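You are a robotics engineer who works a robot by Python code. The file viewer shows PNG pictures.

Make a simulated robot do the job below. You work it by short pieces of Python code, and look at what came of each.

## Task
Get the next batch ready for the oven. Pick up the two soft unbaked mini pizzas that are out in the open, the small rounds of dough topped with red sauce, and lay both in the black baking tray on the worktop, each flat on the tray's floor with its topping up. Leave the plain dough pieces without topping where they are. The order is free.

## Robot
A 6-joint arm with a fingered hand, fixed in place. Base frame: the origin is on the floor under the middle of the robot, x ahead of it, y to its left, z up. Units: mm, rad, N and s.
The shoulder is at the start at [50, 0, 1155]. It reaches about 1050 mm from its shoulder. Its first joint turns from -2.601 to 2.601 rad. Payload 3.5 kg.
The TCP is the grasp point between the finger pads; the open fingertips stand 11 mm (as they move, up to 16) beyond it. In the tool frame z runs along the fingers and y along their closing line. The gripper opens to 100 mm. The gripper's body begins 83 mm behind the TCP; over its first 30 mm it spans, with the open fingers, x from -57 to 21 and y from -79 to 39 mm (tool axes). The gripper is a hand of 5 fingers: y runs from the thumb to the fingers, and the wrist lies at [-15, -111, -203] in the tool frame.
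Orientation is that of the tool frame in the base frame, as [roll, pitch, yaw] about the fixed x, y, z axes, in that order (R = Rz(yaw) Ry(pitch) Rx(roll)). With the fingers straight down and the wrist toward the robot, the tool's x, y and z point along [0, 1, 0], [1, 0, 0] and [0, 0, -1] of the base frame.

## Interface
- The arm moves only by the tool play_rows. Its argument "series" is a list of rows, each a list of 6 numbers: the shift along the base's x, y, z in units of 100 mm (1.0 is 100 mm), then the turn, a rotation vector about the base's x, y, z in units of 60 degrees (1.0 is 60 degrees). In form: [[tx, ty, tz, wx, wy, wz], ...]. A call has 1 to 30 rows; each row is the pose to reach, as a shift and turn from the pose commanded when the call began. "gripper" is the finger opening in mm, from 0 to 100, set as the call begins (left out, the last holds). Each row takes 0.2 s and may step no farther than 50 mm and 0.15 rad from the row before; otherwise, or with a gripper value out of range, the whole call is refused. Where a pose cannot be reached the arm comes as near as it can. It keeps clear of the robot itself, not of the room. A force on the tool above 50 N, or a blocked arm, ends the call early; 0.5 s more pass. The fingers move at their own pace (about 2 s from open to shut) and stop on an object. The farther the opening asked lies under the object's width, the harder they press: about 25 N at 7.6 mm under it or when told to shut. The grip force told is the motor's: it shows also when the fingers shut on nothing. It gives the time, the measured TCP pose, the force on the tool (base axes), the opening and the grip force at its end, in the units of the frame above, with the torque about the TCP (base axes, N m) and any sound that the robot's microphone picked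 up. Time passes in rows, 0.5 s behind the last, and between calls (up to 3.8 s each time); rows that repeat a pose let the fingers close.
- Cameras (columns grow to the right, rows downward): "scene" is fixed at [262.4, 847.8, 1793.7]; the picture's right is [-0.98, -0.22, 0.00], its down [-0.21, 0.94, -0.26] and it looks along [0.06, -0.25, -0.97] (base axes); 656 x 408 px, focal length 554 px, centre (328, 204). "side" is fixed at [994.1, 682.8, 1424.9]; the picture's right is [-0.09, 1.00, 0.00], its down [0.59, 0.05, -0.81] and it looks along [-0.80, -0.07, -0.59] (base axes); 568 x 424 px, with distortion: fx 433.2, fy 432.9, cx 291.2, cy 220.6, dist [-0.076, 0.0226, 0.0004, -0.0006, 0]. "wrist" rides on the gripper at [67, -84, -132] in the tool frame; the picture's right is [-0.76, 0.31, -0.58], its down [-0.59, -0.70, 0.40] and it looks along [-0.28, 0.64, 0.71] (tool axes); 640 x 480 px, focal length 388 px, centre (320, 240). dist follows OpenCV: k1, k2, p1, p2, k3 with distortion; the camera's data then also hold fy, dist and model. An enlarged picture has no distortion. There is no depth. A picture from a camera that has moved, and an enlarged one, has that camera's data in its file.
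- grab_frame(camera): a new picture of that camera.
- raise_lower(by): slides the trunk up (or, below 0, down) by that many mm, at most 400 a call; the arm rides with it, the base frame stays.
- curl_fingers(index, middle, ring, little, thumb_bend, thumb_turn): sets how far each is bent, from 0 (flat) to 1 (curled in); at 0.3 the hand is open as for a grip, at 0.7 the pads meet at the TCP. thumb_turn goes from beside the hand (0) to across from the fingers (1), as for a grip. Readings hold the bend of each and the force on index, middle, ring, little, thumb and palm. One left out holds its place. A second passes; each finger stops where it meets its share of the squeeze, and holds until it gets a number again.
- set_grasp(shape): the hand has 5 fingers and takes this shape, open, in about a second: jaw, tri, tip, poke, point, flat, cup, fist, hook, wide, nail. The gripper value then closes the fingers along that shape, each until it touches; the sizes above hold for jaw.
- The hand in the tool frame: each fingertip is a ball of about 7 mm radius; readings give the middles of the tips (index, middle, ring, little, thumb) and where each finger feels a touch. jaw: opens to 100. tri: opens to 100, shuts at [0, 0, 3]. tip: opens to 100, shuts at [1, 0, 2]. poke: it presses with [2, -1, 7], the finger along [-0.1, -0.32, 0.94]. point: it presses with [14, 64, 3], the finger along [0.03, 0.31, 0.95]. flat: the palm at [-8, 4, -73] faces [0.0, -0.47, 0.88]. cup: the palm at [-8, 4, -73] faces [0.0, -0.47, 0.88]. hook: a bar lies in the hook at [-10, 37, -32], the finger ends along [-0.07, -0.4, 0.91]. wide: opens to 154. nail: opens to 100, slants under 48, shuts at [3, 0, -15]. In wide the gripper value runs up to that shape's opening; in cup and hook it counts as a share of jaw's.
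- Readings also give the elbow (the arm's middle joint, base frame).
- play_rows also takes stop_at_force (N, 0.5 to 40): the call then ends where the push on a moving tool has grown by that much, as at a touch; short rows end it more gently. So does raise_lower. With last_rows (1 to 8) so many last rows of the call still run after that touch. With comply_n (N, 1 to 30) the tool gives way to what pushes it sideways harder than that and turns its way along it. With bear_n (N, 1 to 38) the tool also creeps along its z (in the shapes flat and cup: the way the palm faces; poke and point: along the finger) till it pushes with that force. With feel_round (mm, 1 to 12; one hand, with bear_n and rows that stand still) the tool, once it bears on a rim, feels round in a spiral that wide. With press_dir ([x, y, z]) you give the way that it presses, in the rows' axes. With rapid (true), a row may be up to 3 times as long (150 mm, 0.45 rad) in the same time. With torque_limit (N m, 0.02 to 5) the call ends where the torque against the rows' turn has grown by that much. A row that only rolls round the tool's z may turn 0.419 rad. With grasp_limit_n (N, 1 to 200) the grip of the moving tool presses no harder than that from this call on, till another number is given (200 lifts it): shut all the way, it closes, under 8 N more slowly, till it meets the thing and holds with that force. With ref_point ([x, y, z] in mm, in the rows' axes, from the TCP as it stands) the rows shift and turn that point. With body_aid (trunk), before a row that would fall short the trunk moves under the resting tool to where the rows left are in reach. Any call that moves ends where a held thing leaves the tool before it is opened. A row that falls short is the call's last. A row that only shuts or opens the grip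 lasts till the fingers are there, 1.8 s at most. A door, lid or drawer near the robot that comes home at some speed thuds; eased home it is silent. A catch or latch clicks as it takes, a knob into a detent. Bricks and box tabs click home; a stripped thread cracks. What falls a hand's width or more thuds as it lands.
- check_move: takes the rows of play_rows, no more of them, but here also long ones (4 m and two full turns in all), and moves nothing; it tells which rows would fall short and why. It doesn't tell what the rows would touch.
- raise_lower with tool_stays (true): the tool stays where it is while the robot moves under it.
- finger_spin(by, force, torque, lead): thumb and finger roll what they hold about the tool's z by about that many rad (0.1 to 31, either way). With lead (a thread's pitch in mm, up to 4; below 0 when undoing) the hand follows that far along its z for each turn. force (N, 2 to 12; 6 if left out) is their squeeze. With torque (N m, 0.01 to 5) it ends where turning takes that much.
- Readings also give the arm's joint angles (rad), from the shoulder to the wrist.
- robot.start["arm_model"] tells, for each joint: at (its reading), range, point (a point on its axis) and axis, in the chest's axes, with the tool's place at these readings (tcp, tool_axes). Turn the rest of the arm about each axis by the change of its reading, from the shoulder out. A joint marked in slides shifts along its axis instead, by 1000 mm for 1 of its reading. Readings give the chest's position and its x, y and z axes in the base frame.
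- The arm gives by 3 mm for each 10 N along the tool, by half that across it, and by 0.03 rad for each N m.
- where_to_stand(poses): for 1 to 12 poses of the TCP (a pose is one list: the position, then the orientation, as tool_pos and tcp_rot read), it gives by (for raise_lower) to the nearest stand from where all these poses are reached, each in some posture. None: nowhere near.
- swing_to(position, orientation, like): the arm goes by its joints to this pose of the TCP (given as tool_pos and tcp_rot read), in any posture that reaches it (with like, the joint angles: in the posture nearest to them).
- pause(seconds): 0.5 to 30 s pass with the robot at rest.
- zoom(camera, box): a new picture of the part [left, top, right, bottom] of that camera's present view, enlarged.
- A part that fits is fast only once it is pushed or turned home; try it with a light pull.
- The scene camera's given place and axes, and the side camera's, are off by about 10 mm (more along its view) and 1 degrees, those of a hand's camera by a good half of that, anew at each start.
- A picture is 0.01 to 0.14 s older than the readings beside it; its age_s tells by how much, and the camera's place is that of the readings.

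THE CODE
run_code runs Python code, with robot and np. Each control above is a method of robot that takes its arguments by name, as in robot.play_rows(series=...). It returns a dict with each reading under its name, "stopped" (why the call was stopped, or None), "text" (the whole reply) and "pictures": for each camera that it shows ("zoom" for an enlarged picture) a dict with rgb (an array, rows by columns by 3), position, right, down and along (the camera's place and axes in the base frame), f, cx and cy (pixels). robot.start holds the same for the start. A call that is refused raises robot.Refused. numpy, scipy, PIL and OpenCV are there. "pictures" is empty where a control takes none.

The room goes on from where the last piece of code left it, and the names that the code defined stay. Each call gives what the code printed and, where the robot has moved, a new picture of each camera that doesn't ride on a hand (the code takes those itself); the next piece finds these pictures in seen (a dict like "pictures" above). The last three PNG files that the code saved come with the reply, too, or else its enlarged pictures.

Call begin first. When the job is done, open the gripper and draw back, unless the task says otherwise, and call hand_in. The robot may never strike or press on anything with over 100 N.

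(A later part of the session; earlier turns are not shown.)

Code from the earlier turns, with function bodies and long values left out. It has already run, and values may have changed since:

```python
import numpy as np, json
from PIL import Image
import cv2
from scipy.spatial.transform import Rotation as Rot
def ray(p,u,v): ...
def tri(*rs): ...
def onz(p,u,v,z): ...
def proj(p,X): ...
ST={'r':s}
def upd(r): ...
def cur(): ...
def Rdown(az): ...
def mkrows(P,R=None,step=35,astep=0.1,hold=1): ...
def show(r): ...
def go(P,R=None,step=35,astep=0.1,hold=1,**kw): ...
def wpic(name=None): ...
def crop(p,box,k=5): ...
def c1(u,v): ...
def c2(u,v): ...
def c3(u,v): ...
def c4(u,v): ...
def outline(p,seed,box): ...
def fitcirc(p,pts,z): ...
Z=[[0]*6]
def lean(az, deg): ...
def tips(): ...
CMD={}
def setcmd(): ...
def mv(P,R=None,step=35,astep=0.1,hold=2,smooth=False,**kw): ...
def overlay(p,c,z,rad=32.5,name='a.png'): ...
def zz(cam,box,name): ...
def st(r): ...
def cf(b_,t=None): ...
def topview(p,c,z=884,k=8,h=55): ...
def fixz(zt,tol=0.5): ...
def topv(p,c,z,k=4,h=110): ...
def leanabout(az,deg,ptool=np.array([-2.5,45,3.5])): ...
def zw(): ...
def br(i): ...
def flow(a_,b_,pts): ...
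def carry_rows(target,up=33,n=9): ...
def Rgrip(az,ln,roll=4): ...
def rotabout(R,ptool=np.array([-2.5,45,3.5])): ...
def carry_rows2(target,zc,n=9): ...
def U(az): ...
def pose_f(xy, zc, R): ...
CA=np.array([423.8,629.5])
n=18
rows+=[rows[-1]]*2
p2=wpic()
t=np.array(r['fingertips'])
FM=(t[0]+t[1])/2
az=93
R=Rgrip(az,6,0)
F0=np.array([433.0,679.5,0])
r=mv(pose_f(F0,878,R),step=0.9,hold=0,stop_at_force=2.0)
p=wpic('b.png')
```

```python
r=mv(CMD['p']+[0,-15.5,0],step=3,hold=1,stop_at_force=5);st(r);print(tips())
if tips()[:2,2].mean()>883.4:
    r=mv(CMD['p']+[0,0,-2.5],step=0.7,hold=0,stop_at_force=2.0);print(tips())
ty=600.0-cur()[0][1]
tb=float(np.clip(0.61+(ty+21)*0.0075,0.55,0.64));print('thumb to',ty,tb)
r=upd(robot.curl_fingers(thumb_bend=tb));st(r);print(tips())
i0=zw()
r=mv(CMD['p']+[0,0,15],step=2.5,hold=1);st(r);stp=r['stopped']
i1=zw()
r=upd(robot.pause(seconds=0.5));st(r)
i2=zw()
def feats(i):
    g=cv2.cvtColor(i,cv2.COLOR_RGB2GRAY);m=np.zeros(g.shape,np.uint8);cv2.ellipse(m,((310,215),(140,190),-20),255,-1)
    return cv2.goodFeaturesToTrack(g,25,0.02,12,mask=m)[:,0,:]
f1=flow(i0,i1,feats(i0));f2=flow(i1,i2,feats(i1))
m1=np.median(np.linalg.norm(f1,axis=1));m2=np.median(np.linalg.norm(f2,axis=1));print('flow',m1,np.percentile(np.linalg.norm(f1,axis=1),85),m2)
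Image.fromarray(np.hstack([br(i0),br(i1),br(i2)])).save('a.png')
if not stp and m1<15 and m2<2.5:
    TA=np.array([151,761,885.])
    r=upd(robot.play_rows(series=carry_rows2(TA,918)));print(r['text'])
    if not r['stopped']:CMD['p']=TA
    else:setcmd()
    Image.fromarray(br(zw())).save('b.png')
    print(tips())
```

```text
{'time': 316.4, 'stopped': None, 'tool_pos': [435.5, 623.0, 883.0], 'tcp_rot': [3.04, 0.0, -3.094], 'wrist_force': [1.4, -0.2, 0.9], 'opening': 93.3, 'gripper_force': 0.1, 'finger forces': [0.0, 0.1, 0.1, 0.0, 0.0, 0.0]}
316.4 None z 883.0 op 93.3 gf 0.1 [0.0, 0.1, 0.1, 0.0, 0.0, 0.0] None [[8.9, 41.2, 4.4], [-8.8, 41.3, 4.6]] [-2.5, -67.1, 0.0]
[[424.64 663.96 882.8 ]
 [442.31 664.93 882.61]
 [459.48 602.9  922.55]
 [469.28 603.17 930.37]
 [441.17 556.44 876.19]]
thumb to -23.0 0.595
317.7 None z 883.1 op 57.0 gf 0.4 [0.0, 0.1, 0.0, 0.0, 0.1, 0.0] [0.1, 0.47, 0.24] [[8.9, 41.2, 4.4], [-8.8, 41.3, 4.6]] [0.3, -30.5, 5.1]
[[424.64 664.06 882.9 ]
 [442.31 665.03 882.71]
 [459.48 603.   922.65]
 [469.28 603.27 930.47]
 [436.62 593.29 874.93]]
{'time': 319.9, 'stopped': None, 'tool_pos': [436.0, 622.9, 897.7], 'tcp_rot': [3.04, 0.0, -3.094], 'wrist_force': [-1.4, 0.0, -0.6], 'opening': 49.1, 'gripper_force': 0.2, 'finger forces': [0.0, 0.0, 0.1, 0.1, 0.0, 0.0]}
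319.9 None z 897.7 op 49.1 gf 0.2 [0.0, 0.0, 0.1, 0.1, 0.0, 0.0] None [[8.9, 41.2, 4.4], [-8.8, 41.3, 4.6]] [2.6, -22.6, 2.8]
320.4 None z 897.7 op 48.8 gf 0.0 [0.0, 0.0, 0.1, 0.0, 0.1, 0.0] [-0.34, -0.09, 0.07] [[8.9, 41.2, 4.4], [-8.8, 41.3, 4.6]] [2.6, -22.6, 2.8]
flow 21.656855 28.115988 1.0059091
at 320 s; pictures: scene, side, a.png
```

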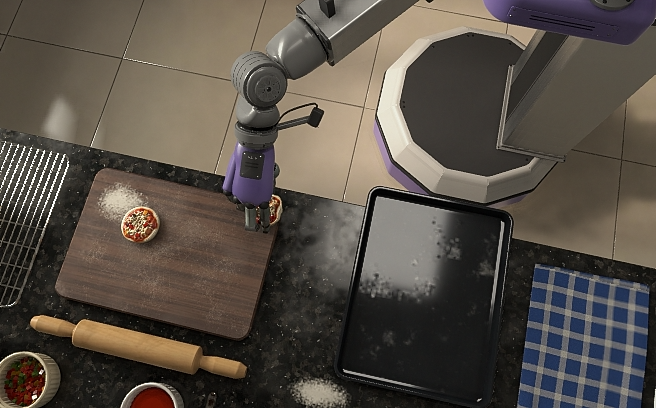

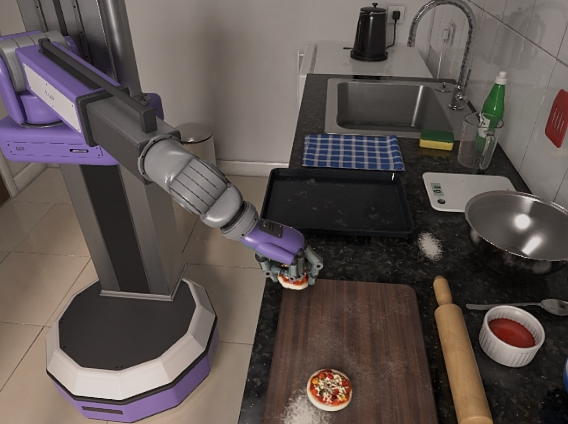

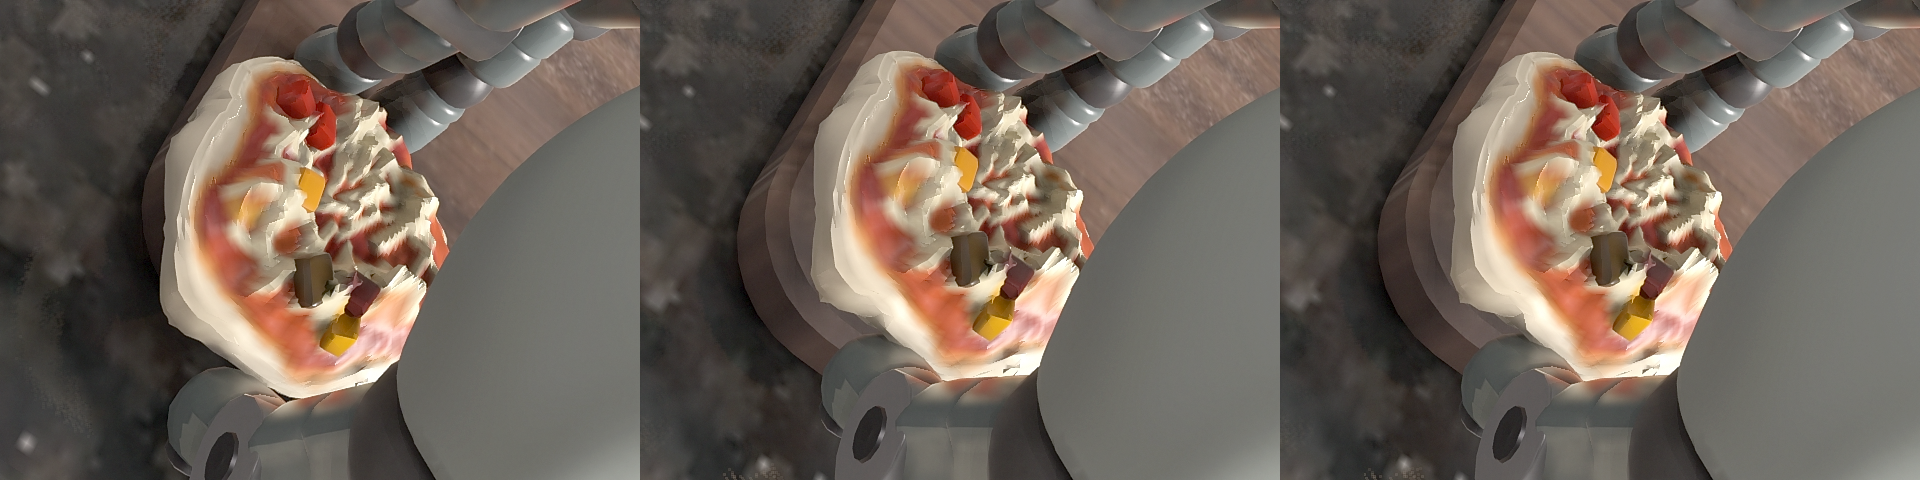

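```python
i3=zw();m3=np.median(np.linalg.norm(flow(i2,i3,feats(i2)),axis=1));print(m3)
if m3<7:
    TA=np.array([151,761,885.])
    r=upd(robot.play_rows(series=carry_rows2(TA,917)));print(r['text'])
    if not r['stopped']:CMD['p']=TA
    else:setcmd()
    print(tips())
Image.fromarray(np.hstack([br(i3),br(zw())])).save('a.png')
zz('side',[320,150,420,225],'b.png');
```

```text
0.05952295
time: 323.1
tool_pos: [148.1, 758.0, 883.6]
tcp_rot: [3.035, -0.001, -3.087]
wrist_force: [-0.4, 0.4, -0.8]
ft_torque: [-0.04, 0.0, -0.05]
opening: 48.7
gripper_force: 0.1
shape: fingers
bend: [0.43, 0.43, 0.94, 0.96, 0.49, 0.99]
finger forces: [0.0, 0.0, 0.1, 0.1, 0.0, 0.1]
fingertips: [[8.9, 41.2, 4.4], [-8.8, 41.3, 4.6], [-23.0, -17.1, -41.5], [-32.8, -16.5, -49.3], [3.1, -21.9, 3.3]]
joint angles: [-1.379, 1.447, 0.0, 0.162, 0.253, -0.724, -0.374]
elbow: [152.0, 526.1, 1089.2]
joints allow a turn about the tool's z of: [2.443, -1.745]
trunk travel left (down, up): [-650.0, 60.0]
chest position: [-0.3, 3.0, 1153.5]
chest axes: [[1.0, 0.0001, 0.0003], [-0.0001, 1.0, -0.0022], [-0.0003, 0.0022, 1.0]]
[[136.95 798.89 883.62]
 [154.62 799.97 883.41]
 [172.27 737.87 923.02]
 [182.08 738.17 930.83]
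 [146.17 736.44 877.99]]
at 323 s; pictures: scene, side, a.png, b.png
```

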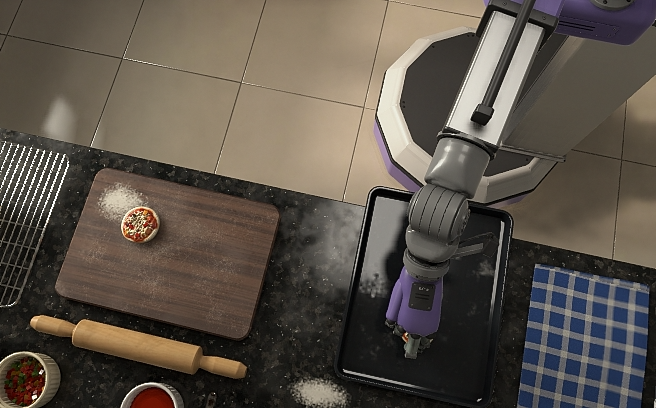

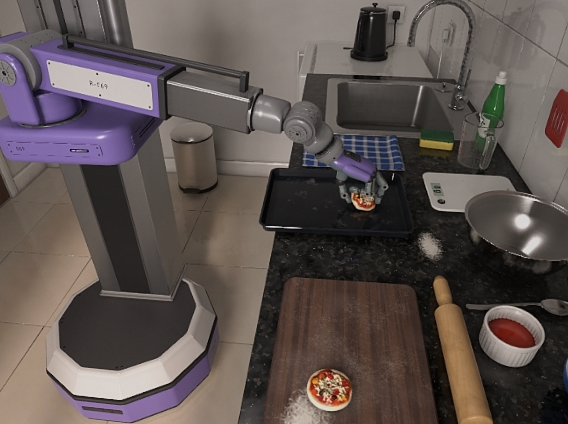

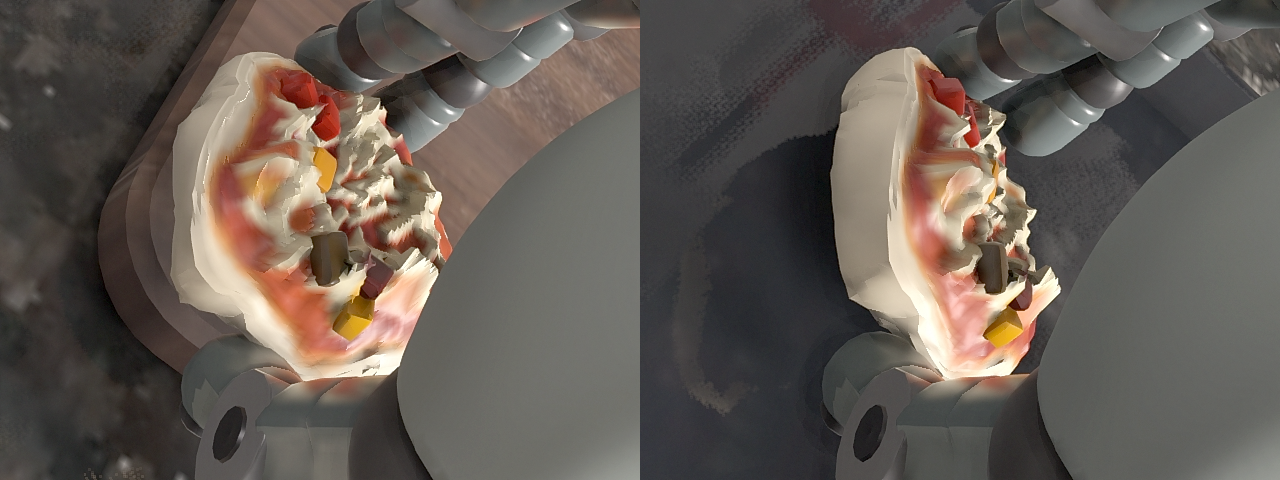

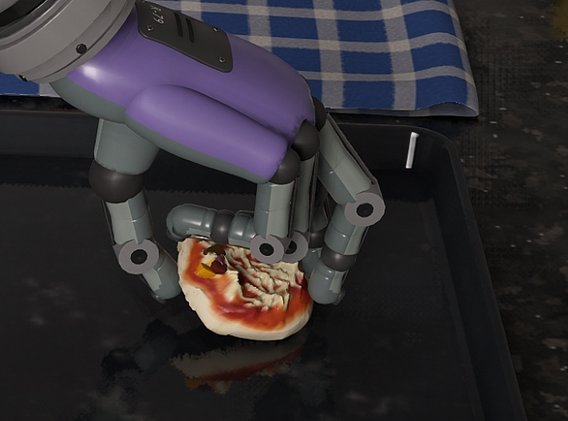

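```python
TH=np.array(ST['r']['fingertips'][4]);piv=CMD['p']+CMD['R'].apply(TH);R=Rgrip(93,1,0)
P=piv-R.apply(TH);P[2]=877.5
r=mv(P,R,step=1.5,astep=0.02,hold=1,stop_at_force=2.5);st(r);print(tips())
i0=zw()
r=upd(robot.curl_fingers(thumb_bend=0.5));st(r)
r=upd(robot.curl_fingers(index=0.33,middle=0.33,thumb_bend=0.38));st(r)
i1=zw()
mv(CMD['p']+[0,0,65],step=12,hold=3)
p=wpic();Image.fromarray(np.hstack([br(i0),br(i1)])).save('w.png')
Image.fromarray(topv(p,[150,770],869,k=7,h=60)).save('a.png')
zz('side',[330,175,400,228],'b.png');
```

```text
{'time': 324.8, 'stopped': None, 'tool_pos': [150.2, 761.7, 877.2], 'tcp_rot': [3.125, 0.001, -3.086], 'wrist_force': [-0.1, -0.5, 0.4], 'opening': 48.7, 'gripper_force': 0.0, 'finger forces': [0.1, 0.0, 0.1, 0.0, 0.0, 0.1]}
324.8 None z 877.2 op 48.7 gf 0.0 [0.1, 0.0, 0.1, 0.0, 0.0, 0.1] None [[8.9, 41.2, 4.4], [-8.8, 41.3, 4.6]] [3.1, -21.9, 3.3]
[[139.02 802.41 873.48]
 [156.69 803.5  873.29]
 [174.11 745.22 918.43]
 [183.86 746.23 926.25]
 [148.32 739.72 873.53]]
325.6 None z 877.3 op 59.4 gf 0.0 [0.1, 0.0, 0.0, 0.0, 0.0, 0.0] [-0.52, 0.11, 0.59] [[8.9, 41.2, 4.4], [-8.8, 41.3, 4.6]] [1.1, -33.4, 1.9]
326.5 None z 877.3 op 85.3 gf 0.1 [0.0, 0.0, 0.1, 0.0, 0.0, 0.0] [-0.33, 0.13, -0.07] [[6.5, 52.2, 0.9], [-10.9, 52.9, 3.3]] [0.3, -47.9, 3.6]
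{'time': 328.4, 'stopped': None, 'tool_pos': [147.6, 759.7, 944.0], 'tcp_rot': [3.127, -0.001, -3.086], 'wrist_force': [-1.1, -0.1, -0.6], 'opening': 85.4, 'gripper_force': 0.0, 'finger forces': [0.0, 0.0, 0.0, 0.0, 0.1, 0.0]}
at 328 s; pictures: scene, side, w.png, a.png, b.png
```

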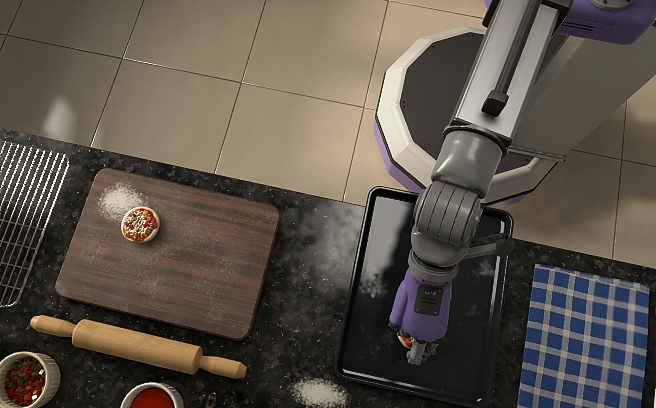

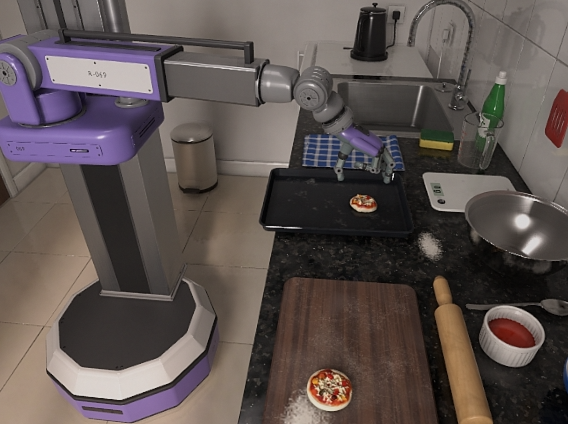

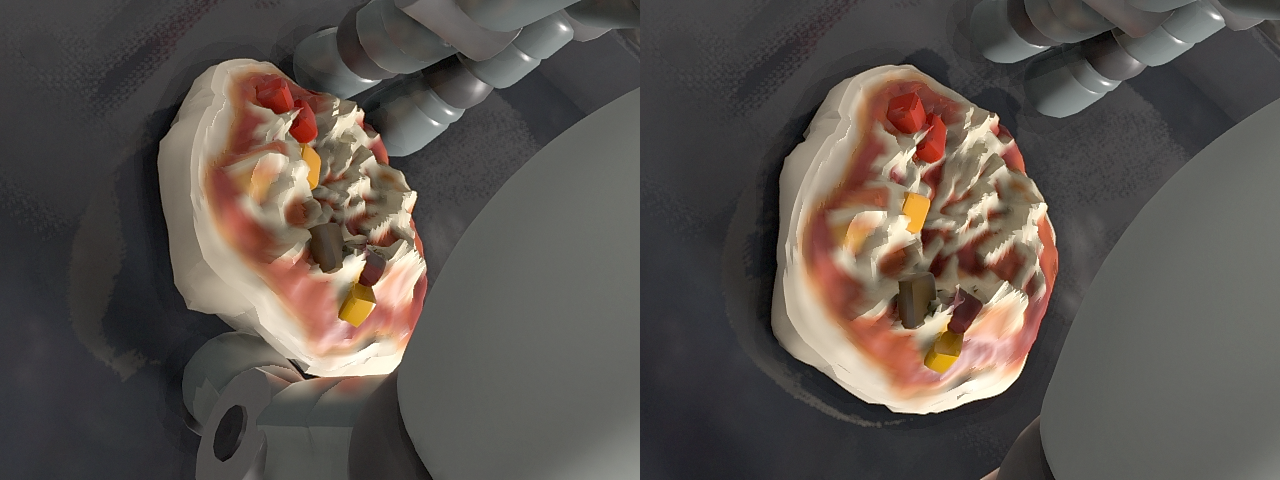

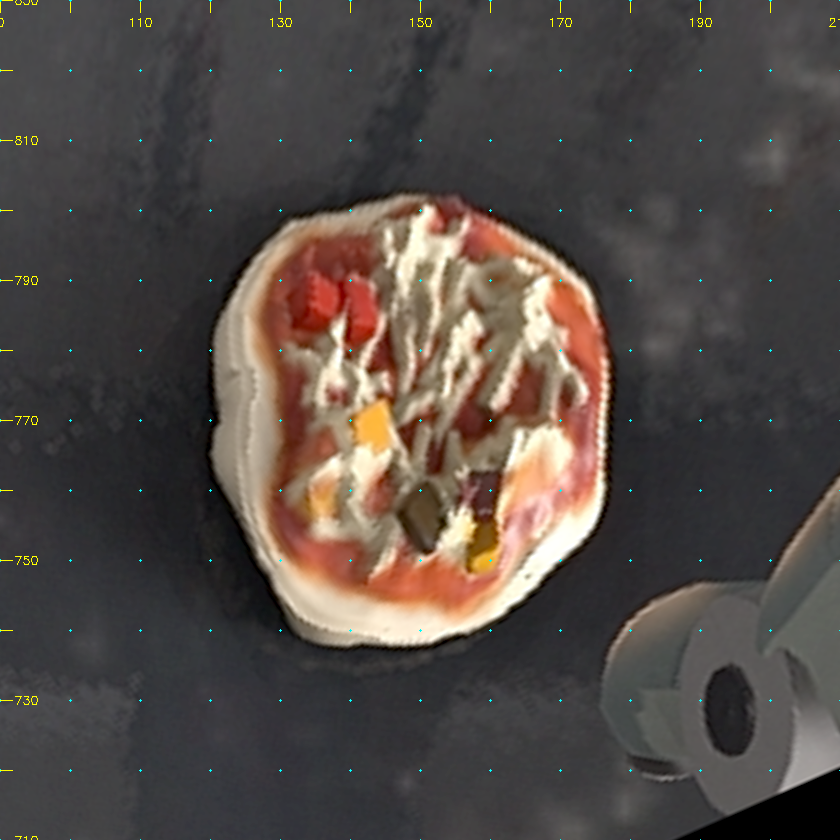

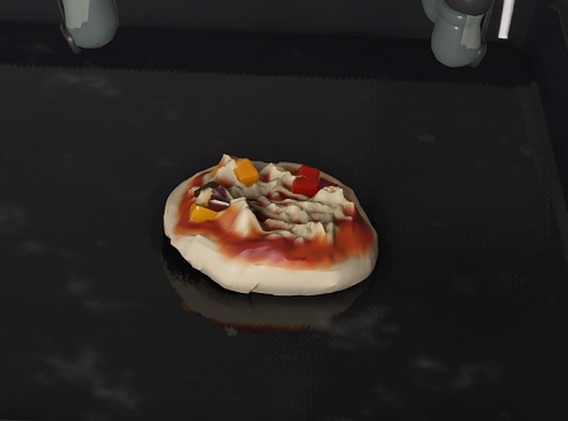

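```python
r=upd(robot.set_grasp(shape='tri'))
r=upd(robot.play_rows(series=Z*2,gripper=74))
r=upd(robot.curl_fingers(thumb_bend=0.0));st(r)
t=np.array(r['fingertips']);FM=(t[0]+t[1])/2;print(FM,t[0]-t[1])
mv([400,700,975],Rgrip(55,0,0),step=40,hold=0)
mv([625,692,945],Rgrip(30,0,0),step=35,hold=3)
p=wpic('b.png');WB=p
Image.fromarray(topv(p,[640,700],881.5,k=7,h=60)).save('a.png')
for az in(20,25,30):
    R=Rgrip(az,1,2);P=pose_f(np.array([639,699,0])+U(az)*44,883.8,R)
    print(az,P,robot.check_move(series=mkrows(P,R))['text'][:150])
```

```text
331.8 None z 943.9 op 96.5 gf 0.0 [0.0, 0.0, 0.0, 0.1, 0.1, 0.0] [0.16, -0.22, 0.12] [[9.0, 43.5, 3.8], [-9.0, 44.3, 3.9]] [-2.7, -66.8, -1.3]
[ 0.   43.9   3.85] [18.  -0.8 -0.1]
{'time': 333.8, 'stopped': None, 'tool_pos': [400.6, 700.1, 976.0], 'tcp_rot': [-3.141, 0.001, 2.53], 'wrist_force': [-0.4, 0.7, -0.4], 'opening': 96.5, 'gripper_force': 0.0, 'finger forces': [0.0, 0.0, 0.0, 0.0, 0.0, 0.0]}
{'time': 336.5, 'stopped': None, 'tool_pos': [623.8, 694.2, 946.2], 'tcp_rot': [-3.139, 0.006, 2.096], 'wrist_force': [-0.4, 0.6, -0.2], 'opening': 96.5, 'gripper_force': 0.1, 'finger forces': [0.0, 0.0, 0.1, 0.1, 0.0, 0.1]}
20 [639.   699.11 886.88] every row is in reach
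fingertips at the last pose, as now bent (base frame): [[678.0, 721.0, 883.0], [684.0, 704.0, 883.0], [630.0, 670.0, 927.0], [63
25 [638.99 699.11 886.88] every row is in reach
fingertips at the last pose, as now bent (base frame): [[676.0, 724.0, 883.0], [683.0, 708.0, 883.0], [633.0, 669.0, 927.0], [63
30 [638.98 699.11 886.88] every row is in reach
fingertips at the last pose, as now bent (base frame): [[673.0, 727.0, 883.0], [682.0, 712.0, 883.0], [635.0, 669.0, 927.0], [64
at 337 s; pictures: scene, side, b.png, a.png
```

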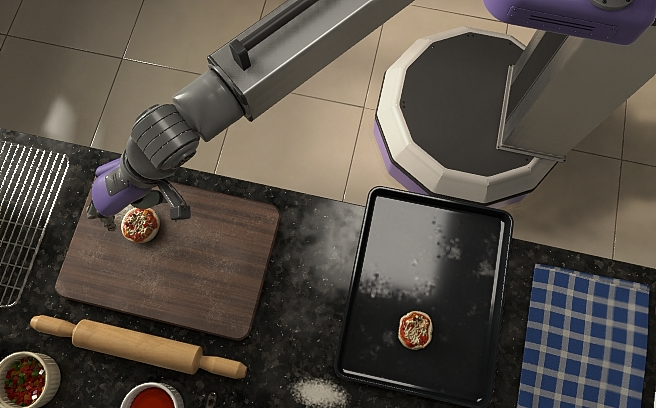

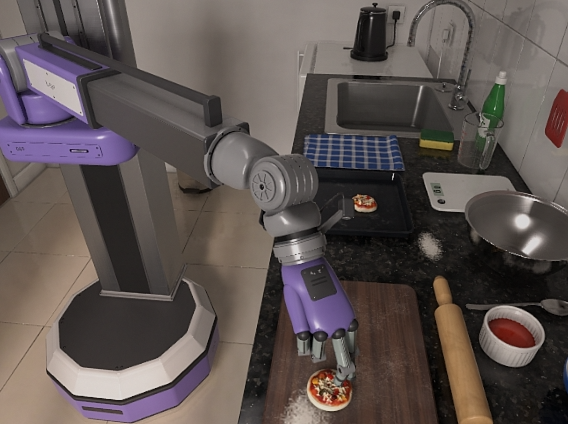

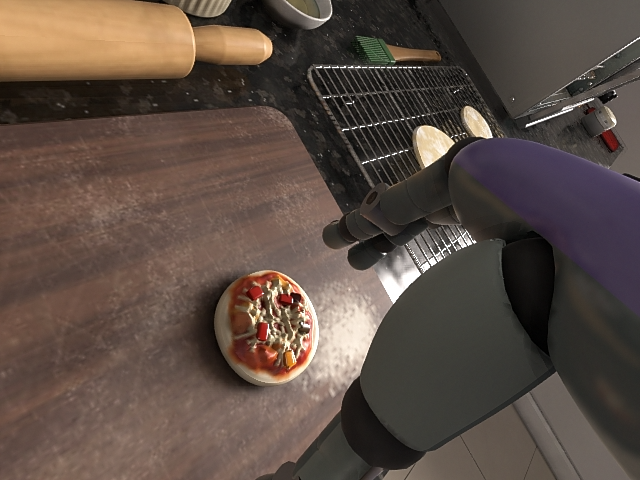

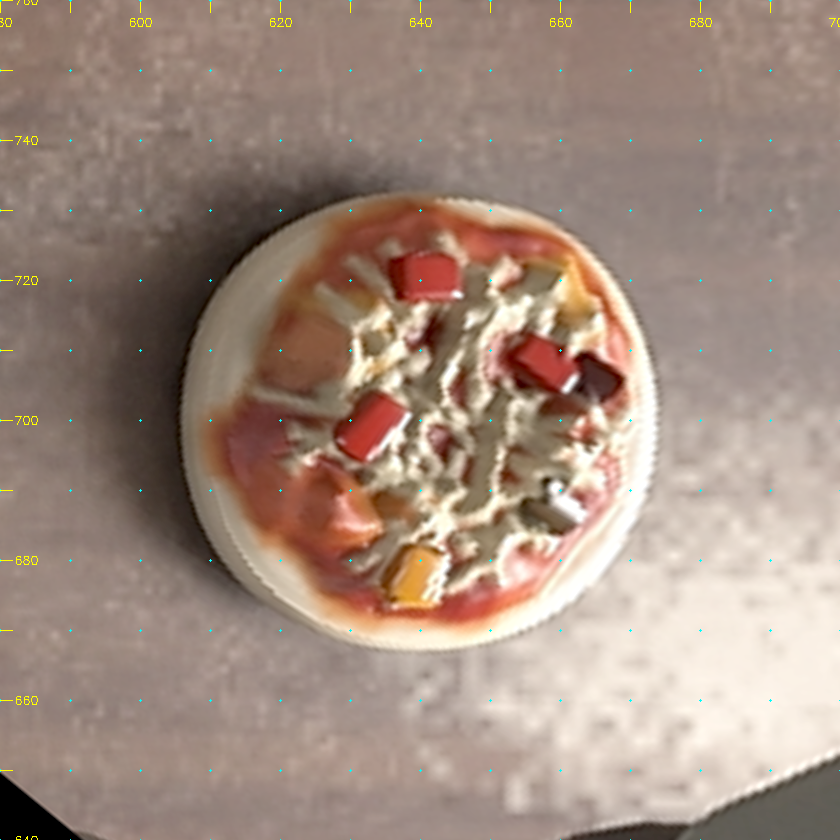

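```python
CB=np.array([639,700,0.]);az=21;R=Rgrip(az,1,0)
F0=CB+U(az)*44.5
mv(pose_f(F0,915,R),R,step=12,hold=1)
mv(pose_f(F0,895,R),R,step=8,hold=2);print(tips(),ST['r']['joint angles'])
r=mv(pose_f(F0,878,R),step=0.9,hold=0,stop_at_force=2.0);st(r);print(tips())
mv(CMD['p']+[0,0,0.8],step=2,hold=1);print(tips())
DIR=np.array([422-639,630-700,0.]);DIR/=np.linalg.norm(DIR)
r=mv(CMD['p']+DIR*65,step=5,hold=2,stop_at_force=3.5);st(r);print(tips())
p=wpic('b.png');c=cur()[0];Image.fromarray(topv(p,[round(c[0],-1),round(c[1],-1)],881.5,k=7,h=60)).save('a.png')
```

```text
{'time': 337.6, 'stopped': None, 'tool_pos': [638.4, 702.5, 917.9], 'tcp_rot': [3.123, 0.002, 1.935], 'wrist_force': [0.0, 0.0, -0.7], 'opening': 96.5, 'gripper_force': 0.1, 'finger forces': [0.0, 0.1, 0.1, 0.0, 0.0, 0.0]}
{'time': 338.6, 'stopped': None, 'tool_pos': [637.8, 700.1, 899.5], 'tcp_rot': [3.122, 0.004, 1.938], 'wrist_force': [-0.2, -0.2, -0.8], 'opening': 96.5, 'gripper_force': 0.0, 'finger forces': [0.0, 0.0, 0.0, 0.0, 0.0, 0.0]}
[[675.23 724.13 896.52]
 [682.45 707.62 896.5 ]
 [629.02 671.08 941.04]
 [634.29 662.63 946.82]
 [576.41 673.59 899.5 ]] [-0.925, 1.504, 0.0, 0.328, -0.414, -0.958, 0.702]
{'time': 342.3, 'stopped': "stopped in row 16: the force on the tool changed by as much as was asked; the commanded pose now lies on the row's line, as far along as the tool got", 'tool_pos': [638.5, 700.3, 886.4], 'tcp_rot': [3.12, 0.004, 1.938], 'wrist_force': [-0.2, -0.6, 1.8], 'opening': 96.5, 'gripper_force': 0.3, 'finger forces': [0.0, 1.2, 0.0, 0.0, 0.0, 0.0]}
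stopped in row 16: the force on the tool changed by as much as was asked; the commanded pose now lies on the row's line, as far along as the tool got
342.3 stopped in row 16: the force on the tool changed by as much as was asked; the commanded pose now lies on the row's line, as far along as the tool got z 886.4 op 96.5 gf 0.3 [0.0, 1.2, 0.0, 0.0, 0.0, 0.0] None [[9.0, 43.5, 3.8], [-8.3, 44.6, 3.7]] [-2.7, -66.8, -1.3]
[[675.94 724.33 883.5 ]
 [683.18 708.58 883.7 ]
 [629.64 671.25 927.9 ]
 [634.9  662.8  933.68]
 [577.11 673.79 886.27]]
{'time': 343.0, 'stopped': None, 'tool_pos': [638.0, 701.1, 886.5], 'tcp_rot': [3.122, 0.004, 1.938], 'wrist_force': [-0.6, 0.3, 0.5], 'opening': 96.5, 'gripper_force': 0.0, 'finger forces': [0.0, 0.1, 0.1, 0.0, 0.0, 0.0]}
[[675.43 725.13 883.52]
 [682.77 708.34 882.51]
 [629.22 672.08 928.04]
 [634.49 663.63 933.82]
 [576.61 674.59 886.5 ]]
{'time': 346.2, 'stopped': None, 'tool_pos': [577.8, 680.9, 887.0], 'tcp_rot': [3.122, 0.004, 1.938], 'wrist_force': [0.5, 0.2, -0.5], 'opening': 97.0, 'gripper_force': 0.0, 'finger forces': [0.0, 0.1, 0.0, 0.0, 0.0, 0.1]}
346.2 None z 887.0 op 97.0 gf 0.0 [0.0, 0.1, 0.0, 0.0, 0.0, 0.1] [0.22, 0.26, 0.06] [[9.0, 43.5, 3.8], [-9.3, 45.3, 3.8]] [-2.7, -66.8, -1.3]
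[[615.23 704.93 884.02]
 [623.48 688.5  884.13]
 [569.02 651.88 928.54]
 [574.29 643.43 934.32]
 [516.41 654.39 887.  ]]
at 346 s; pictures: scene, side, b.png, a.png
```

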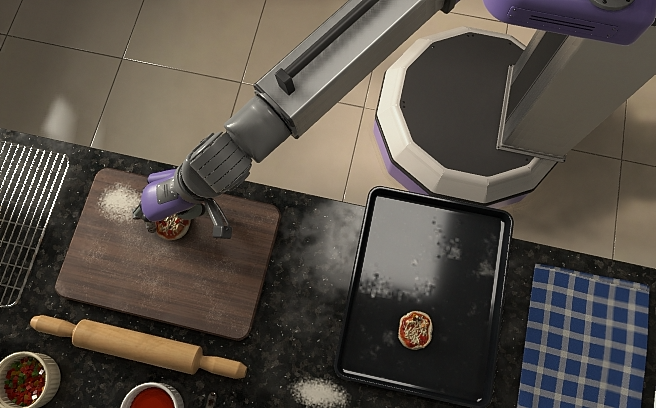

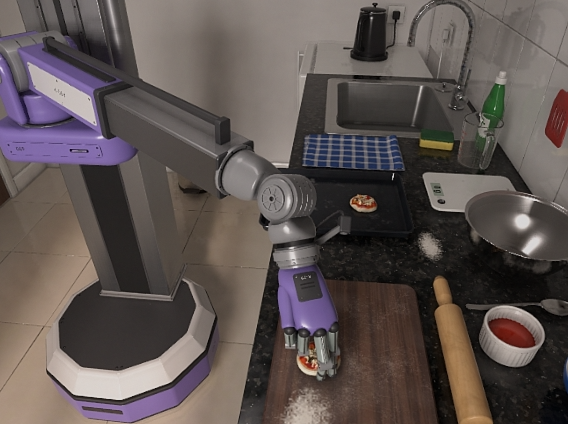

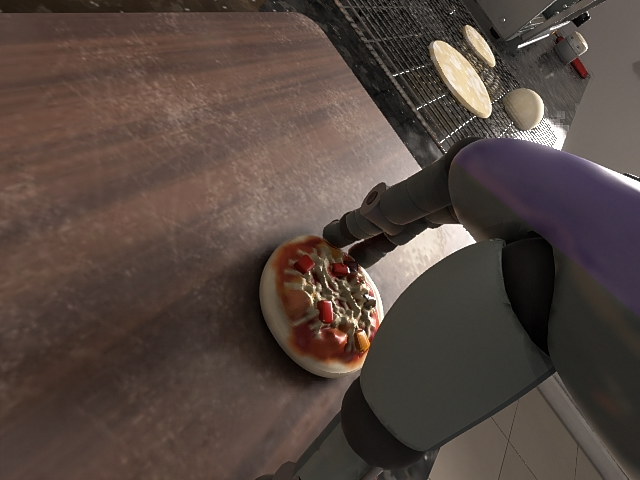

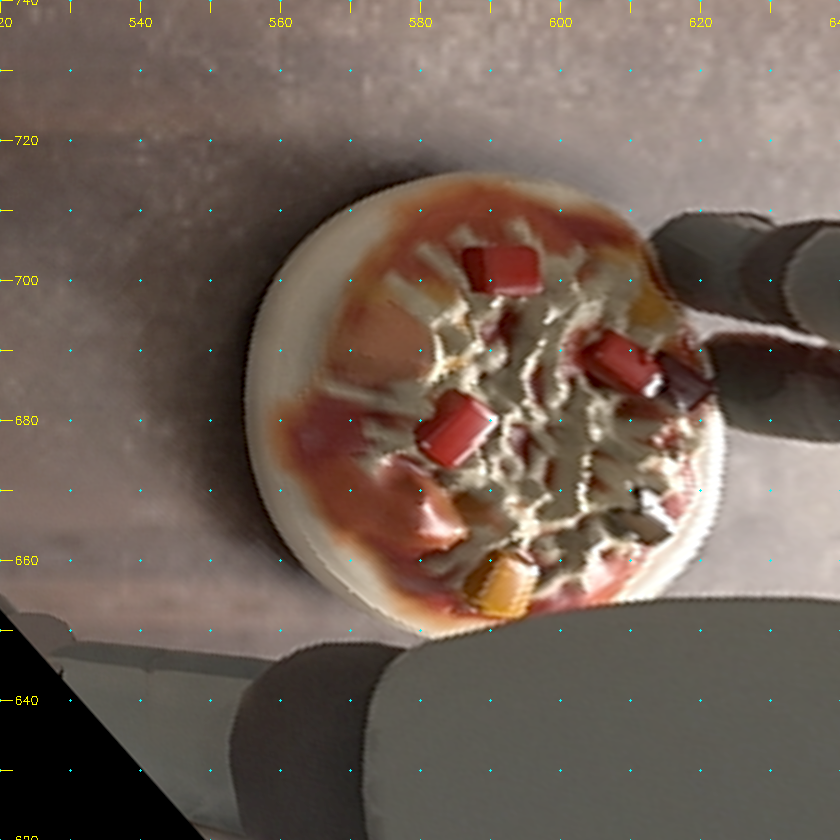

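```python
DIR=np.array([422-588.5,630.5-684,0.]);DIR/=np.linalg.norm(DIR)
r=mv(CMD['p']+DIR*65,step=5,hold=0,stop_at_force=3.5);st(r);print(tips()[:2])
if not r['stopped']:
    e=tips()[:2,2].mean()-883.8
    r=mv(CMD['p']+DIR*65-[0,0,np.clip(e*0.5,-0.7,0.7)],step=5,hold=2,stop_at_force=3.5);st(r);print(tips())
p=wpic('b.png');Image.fromarray(topv(p,[450,640],881.5,k=7,h=60)).save('a.png')
```

```text
{'time': 349.3, 'stopped': None, 'tool_pos': [514.3, 661.0, 885.9], 'tcp_rot': [3.12, 0.004, 1.938], 'wrist_force': [0.0, 0.2, -0.5], 'opening': 97.1, 'gripper_force': 0.1, 'finger forces': [0.0, 0.0, 0.0, 0.1, 0.0, 0.0]}
349.3 None z 885.9 op 97.1 gf 0.1 [0.0, 0.0, 0.0, 0.1, 0.0, 0.0] None [[9.0, 43.5, 3.8], [-9.3, 45.3, 3.8]] [-2.7, -66.8, -1.3]
[[551.74 685.03 883.  ]
 [559.99 668.6  883.12]]
{'time': 352.7, 'stopped': None, 'tool_pos': [451.9, 640.5, 888.2], 'tcp_rot': [3.122, 0.004, 1.938], 'wrist_force': [0.4, 0.0, 0.1], 'opening': 97.1, 'gripper_force': 0.0, 'finger forces': [0.1, 0.0, 0.1, 0.0, 0.0, 0.1]}
352.7 None z 888.2 op 97.1 gf 0.0 [0.1, 0.0, 0.1, 0.0, 0.0, 0.1] [0.34, 0.34, -0.21] [[9.0, 43.5, 3.8], [-9.3, 45.3, 3.8]] [-2.7, -66.8, -1.3]
[[489.33 664.53 885.22]
 [497.58 648.1  885.33]
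 [443.12 611.48 929.74]
 [448.39 603.03 935.52]
 [390.51 613.99 888.2 ]]
at 353 s; pictures: scene, side, b.png, a.png
```

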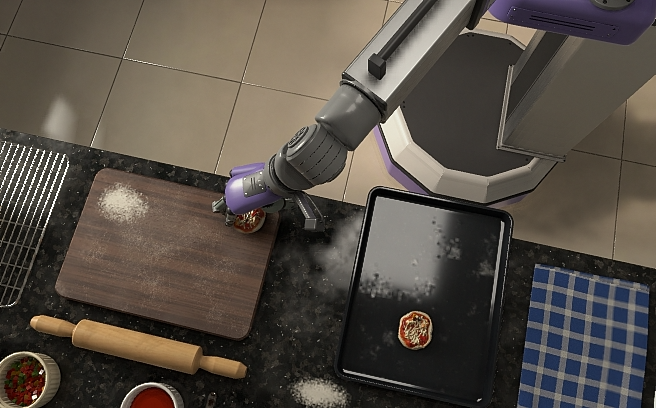

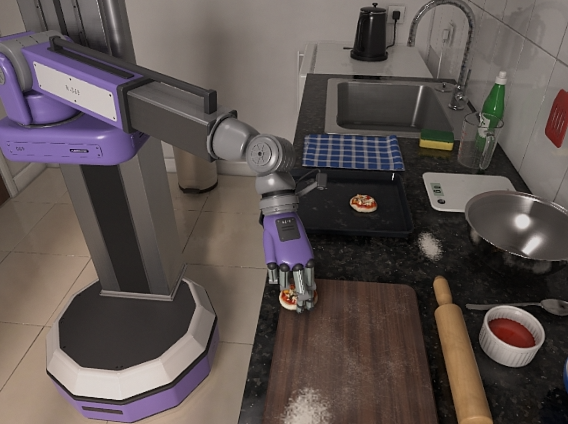

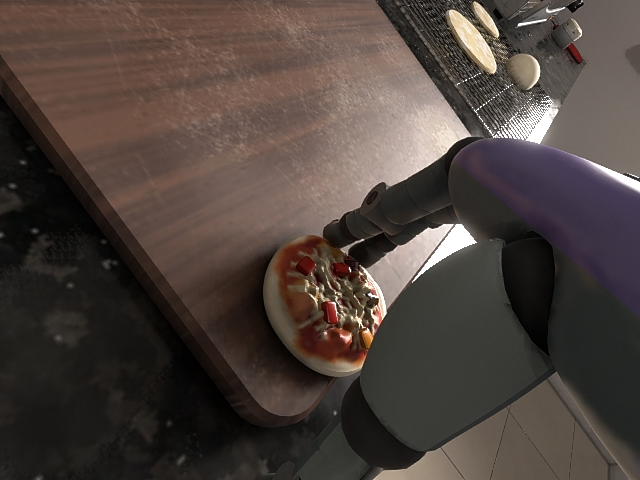

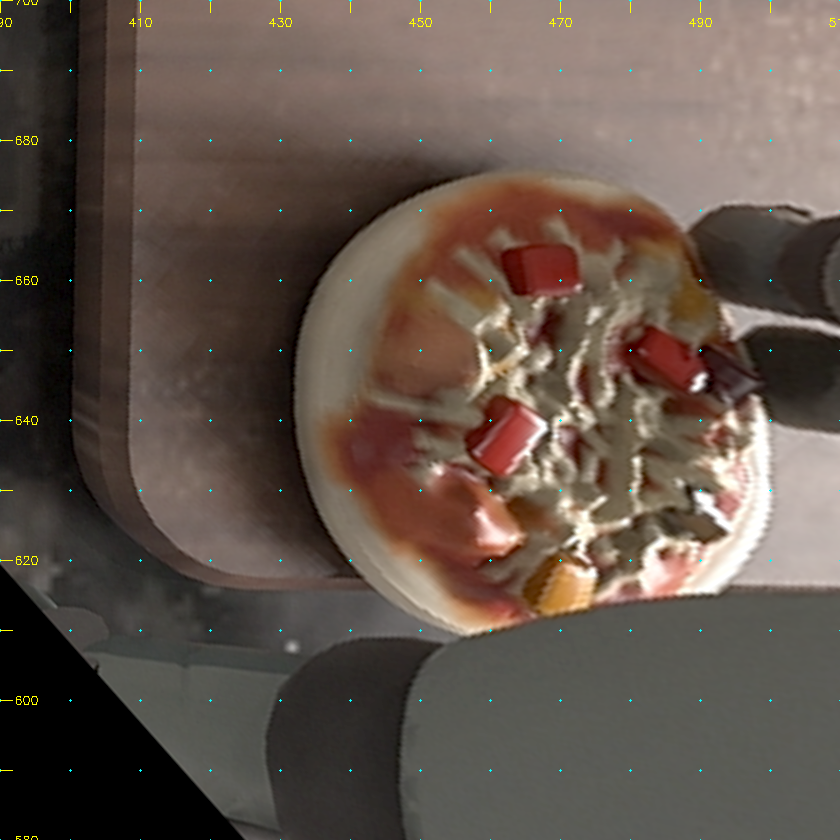

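```python
r=mv(CMD['p']+[-41,-11.5,-0.8],step=4,hold=2,stop_at_force=3.5);st(r);print(tips())
mv(CMD['p']+U(21)*9,step=4,hold=0)
mv(CMD['p']+[0,0,50],step=12,hold=0)
r=upd(robot.set_grasp(shape='tri'))
r=upd(robot.play_rows(series=Z*2,gripper=84))
mv([425,627,945],Rgrip(60,0,0),step=15,astep=0.13,hold=3)
p2=wpic()
mv([425,627,945],Rgrip(135,0,0),step=15,astep=0.13,hold=3)
p=wpic()
Image.fromarray(np.hstack([topv(q,[430,630],881.5,k=7,h=60) for q in(p,p2)])).save('a.png')
zz('side',[255,250,335,310],'b.png');
```

```text
{'time': 355.5, 'stopped': None, 'tool_pos': [410.4, 628.7, 886.7], 'tcp_rot': [3.12, 0.004, 1.938], 'wrist_force': [1.0, 0.1, 0.6], 'opening': 97.1, 'gripper_force': 0.0, 'finger forces': [0.0, 0.0, 0.0, 0.0, 0.1, 0.1]}
355.5 None z 886.7 op 97.1 gf 0.0 [0.0, 0.0, 0.0, 0.0, 0.1, 0.1] [0.21, 0.13, -0.28] [[9.0, 43.5, 3.8], [-9.3, 45.3, 3.8]] [-2.7, -66.8, -1.3]
[[447.84 652.73 883.8 ]
 [456.09 636.3  883.92]
 [401.54 599.65 928.2 ]
 [406.8  591.2  933.98]
 [349.01 602.19 886.57]]
{'time': 356.5, 'stopped': None, 'tool_pos': [419.9, 633.2, 887.5], 'tcp_rot': [3.122, 0.004, 1.938], 'wrist_force': [-1.0, -0.8, -0.4], 'opening': 97.0, 'gripper_force': 0.1, 'finger forces': [0.0, 0.0, 0.0, 0.1, 0.0, 0.0]}
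{'time': 358.4, 'stopped': None, 'tool_pos': [419.5, 633.3, 937.8], 'tcp_rot': [3.122, 0.004, 1.938], 'wrist_force': [1.2, 0.7, 0.4], 'opening': 97.0, 'gripper_force': 0.0, 'finger forces': [0.0, 0.0, 0.0, 0.0, 0.1, 0.1]}
{'time': 362.3, 'stopped': None, 'tool_pos': [424.5, 627.8, 945.5], 'tcp_rot': [-3.139, 0.005, 2.62], 'wrist_force': [0.4, 0.2, 0.7], 'opening': 84.5, 'gripper_force': 0.1, 'finger forces': [0.0, 0.1, 0.1, 0.1, 0.0, 0.0]}
{'time': 365.2, 'stopped': None, 'tool_pos': [425.2, 629.1, 944.5], 'tcp_rot': [3.138, 0.006, -2.36], 'wrist_force': [-0.9, 0.3, 0.5], 'opening': 84.5, 'gripper_force': 0.1, 'finger forces': [0.1, 0.0, 0.1, 0.0, 0.0, 0.1]}
at 365 s; pictures: scene, side, a.png, b.png
```

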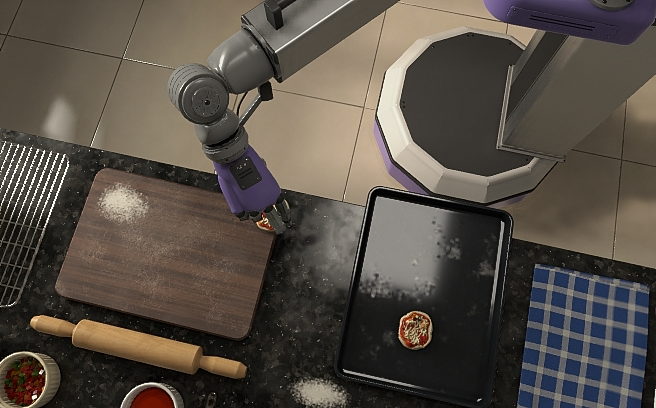

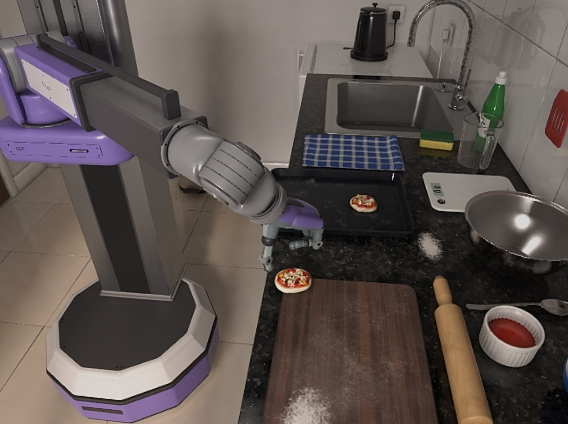

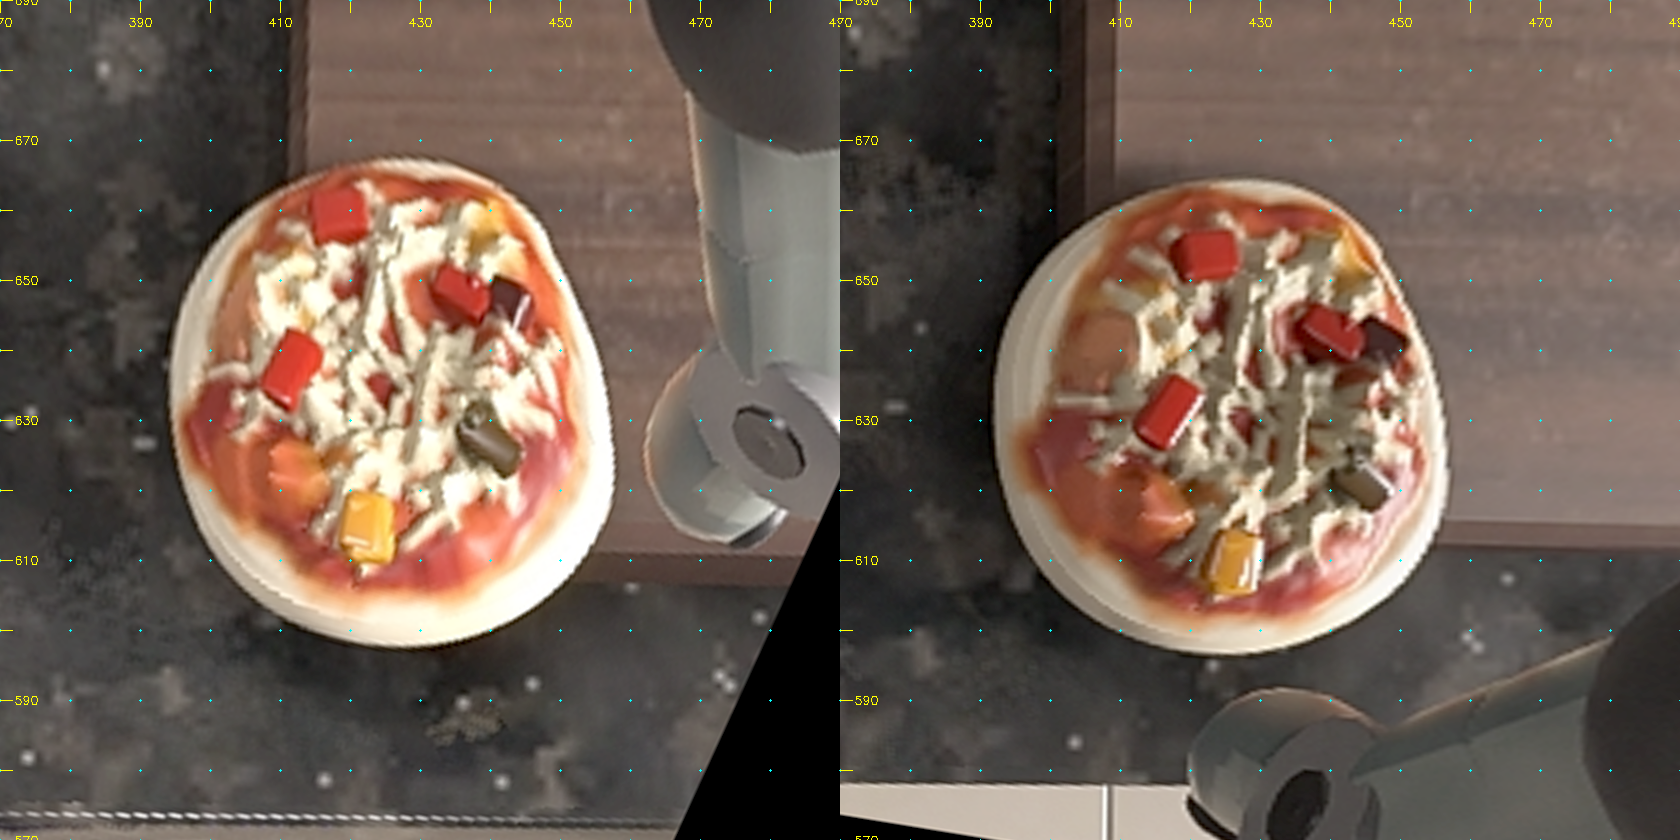

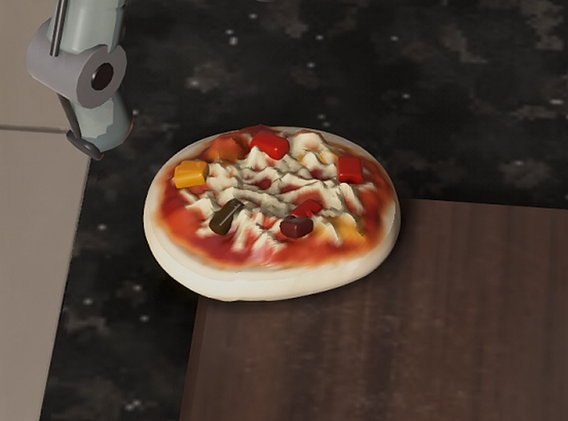

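```python
r=upd(robot.play_rows(series=Z*2,gripper=74))
r=upd(robot.curl_fingers(thumb_bend=0.0));st(r)
t=np.array(r['fingertips']);FM=(t[0]+t[1])/2
R=Rgrip(24,1,0)
F1=np.array([448.0,642.3,0]);F0=F1+U(28)*19
mv(pose_f(F0,935,R),R,step=15,astep=0.13,hold=1)
mv(pose_f(F0,896,R),R,step=10,hold=2);print(tips())
r=mv(pose_f(F0,884,R),step=2,hold=2,stop_at_force=2.5);print(tips())
r=mv(pose_f(F1,CMD['p'][2]+R.apply(FM)[2],R),step=3,hold=3,stop_at_force=3.5);print(tips(),tips()[:2].mean(0))
mv(CMD['p']+U(24)*9,step=4,hold=0)
mv(CMD['p']+[0,0,50],step=12,hold=0)
r=upd(robot.set_grasp(shape='tri'))
r=upd(robot.play_rows(series=Z*2,gripper=84))
mv([425,627,945],Rgrip(60,0,0),step=15,astep=0.13,hold=3)
p2=wpic()
mv([425,627,945],Rgrip(135,0,0),step=15,astep=0.13,hold=3)
p=wpic()
Image.fromarray(np.hstack([topv(q,[430,630],881.5,k=7,h=60) for q in(p,p2)])).save('a.png')
zz('side',[255,250,335,310],'b.png');
```

```text
367.2 None z 944.5 op 96.6 gf 0.1 [0.0, 0.1, 0.1, 0.0, 0.1, 0.0] [0.04, -0.03, -0.07] [[9.0, 43.6, 2.4], [-8.2, 42.9, 3.4]] [-3.9, -67.2, -1.1]
{'time': 370.8, 'stopped': None, 'tool_pos': [424.8, 633.8, 938.3], 'tcp_rot': [3.126, -0.002, 1.988], 'wrist_force': [-0.1, 0.4, -0.8], 'opening': 96.7, 'gripper_force': 0.1, 'finger forces': [0.0, 0.0, 0.0, 0.1, 0.0, 0.0]}
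{'time': 372.1, 'stopped': None, 'tool_pos': [424.6, 634.3, 897.3], 'tcp_rot': [3.125, 0.0, 1.99], 'wrist_force': [-0.4, -0.2, -0.5], 'opening': 96.7, 'gripper_force': 0.1, 'finger forces': [0.0, 0.0, 0.1, 0.1, 0.1, 0.1]}
[[460.79 660.28 895.62]
 [467.17 644.29 894.61]
 [418.11 604.69 938.21]
 [424.29 598.58 946.46]
 [364.8  603.38 897.28]]
{'time': 373.9, 'stopped': None, 'tool_pos': [424.6, 633.7, 887.8], 'tcp_rot': [3.125, 0.0, 1.99], 'wrist_force': [-0.2, -0.3, -0.3], 'opening': 96.7, 'gripper_force': 0.4, 'finger forces': [0.0, 0.2, 0.0, 0.0, 0.1, 0.1]}
[[460.79 659.68 886.12]
 [467.17 643.69 885.11]
 [418.11 604.09 928.71]
 [424.29 597.98 936.96]
 [364.8  602.78 887.78]]
{'time': 376.1, 'stopped': None, 'tool_pos': [409.1, 622.6, 886.3], 'tcp_rot': [3.122, 0.0, 1.991], 'wrist_force': [0.6, 0.9, 2.1], 'opening': 97.3, 'gripper_force': 1.1, 'finger forces': [0.0, 2.2, 0.0, 0.0, 0.0, 0.0]}
[[446.73 649.82 883.69]
 [455.17 632.67 883.4 ]
 [402.52 592.94 927.15]
 [408.7  586.82 935.42]
 [349.33 591.62 886.08]] [450.95 641.24 883.55]
{'time': 377.0, 'stopped': None, 'tool_pos': [417.0, 628.6, 886.8], 'tcp_rot': [3.126, 0.0, 1.988], 'wrist_force': [0.0, -0.2, 1.2], 'opening': 97.2, 'gripper_force': 0.2, 'finger forces': [0.1, 0.3, 0.0, 0.0, 0.0, 0.1]}
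{'time': 378.4, 'stopped': None, 'tool_pos': [414.5, 626.0, 937.2], 'tcp_rot': [3.127, 0.0, 1.994], 'wrist_force': [0.1, -0.2, 0.6], 'opening': 97.2, 'gripper_force': 0.0, 'finger forces': [0.0, 0.0, 0.1, 0.0, 0.0, 0.0]}
{'time': 382.4, 'stopped': None, 'tool_pos': [424.4, 626.4, 945.0], 'tcp_rot': [3.14, -0.003, 2.616], 'wrist_force': [0.1, -0.4, -0.1], 'opening': 85.0, 'gripper_force': 0.0, 'finger forces': [0.0, 0.0, 0.0, 0.0, 0.0, 0.0]}
{'time': 385.3, 'stopped': None, 'tool_pos': [424.7, 626.7, 945.1], 'tcp_rot': [3.138, 0.002, -2.358], 'wrist_force': [-0.2, -0.5, -0.2], 'opening': 85.0, 'gripper_force': 0.0, 'finger forces': [0.0, 0.0, 0.0, 0.1, 0.0, 0.0]}
at 385 s; pictures: scene, side, a.png, b.png
```

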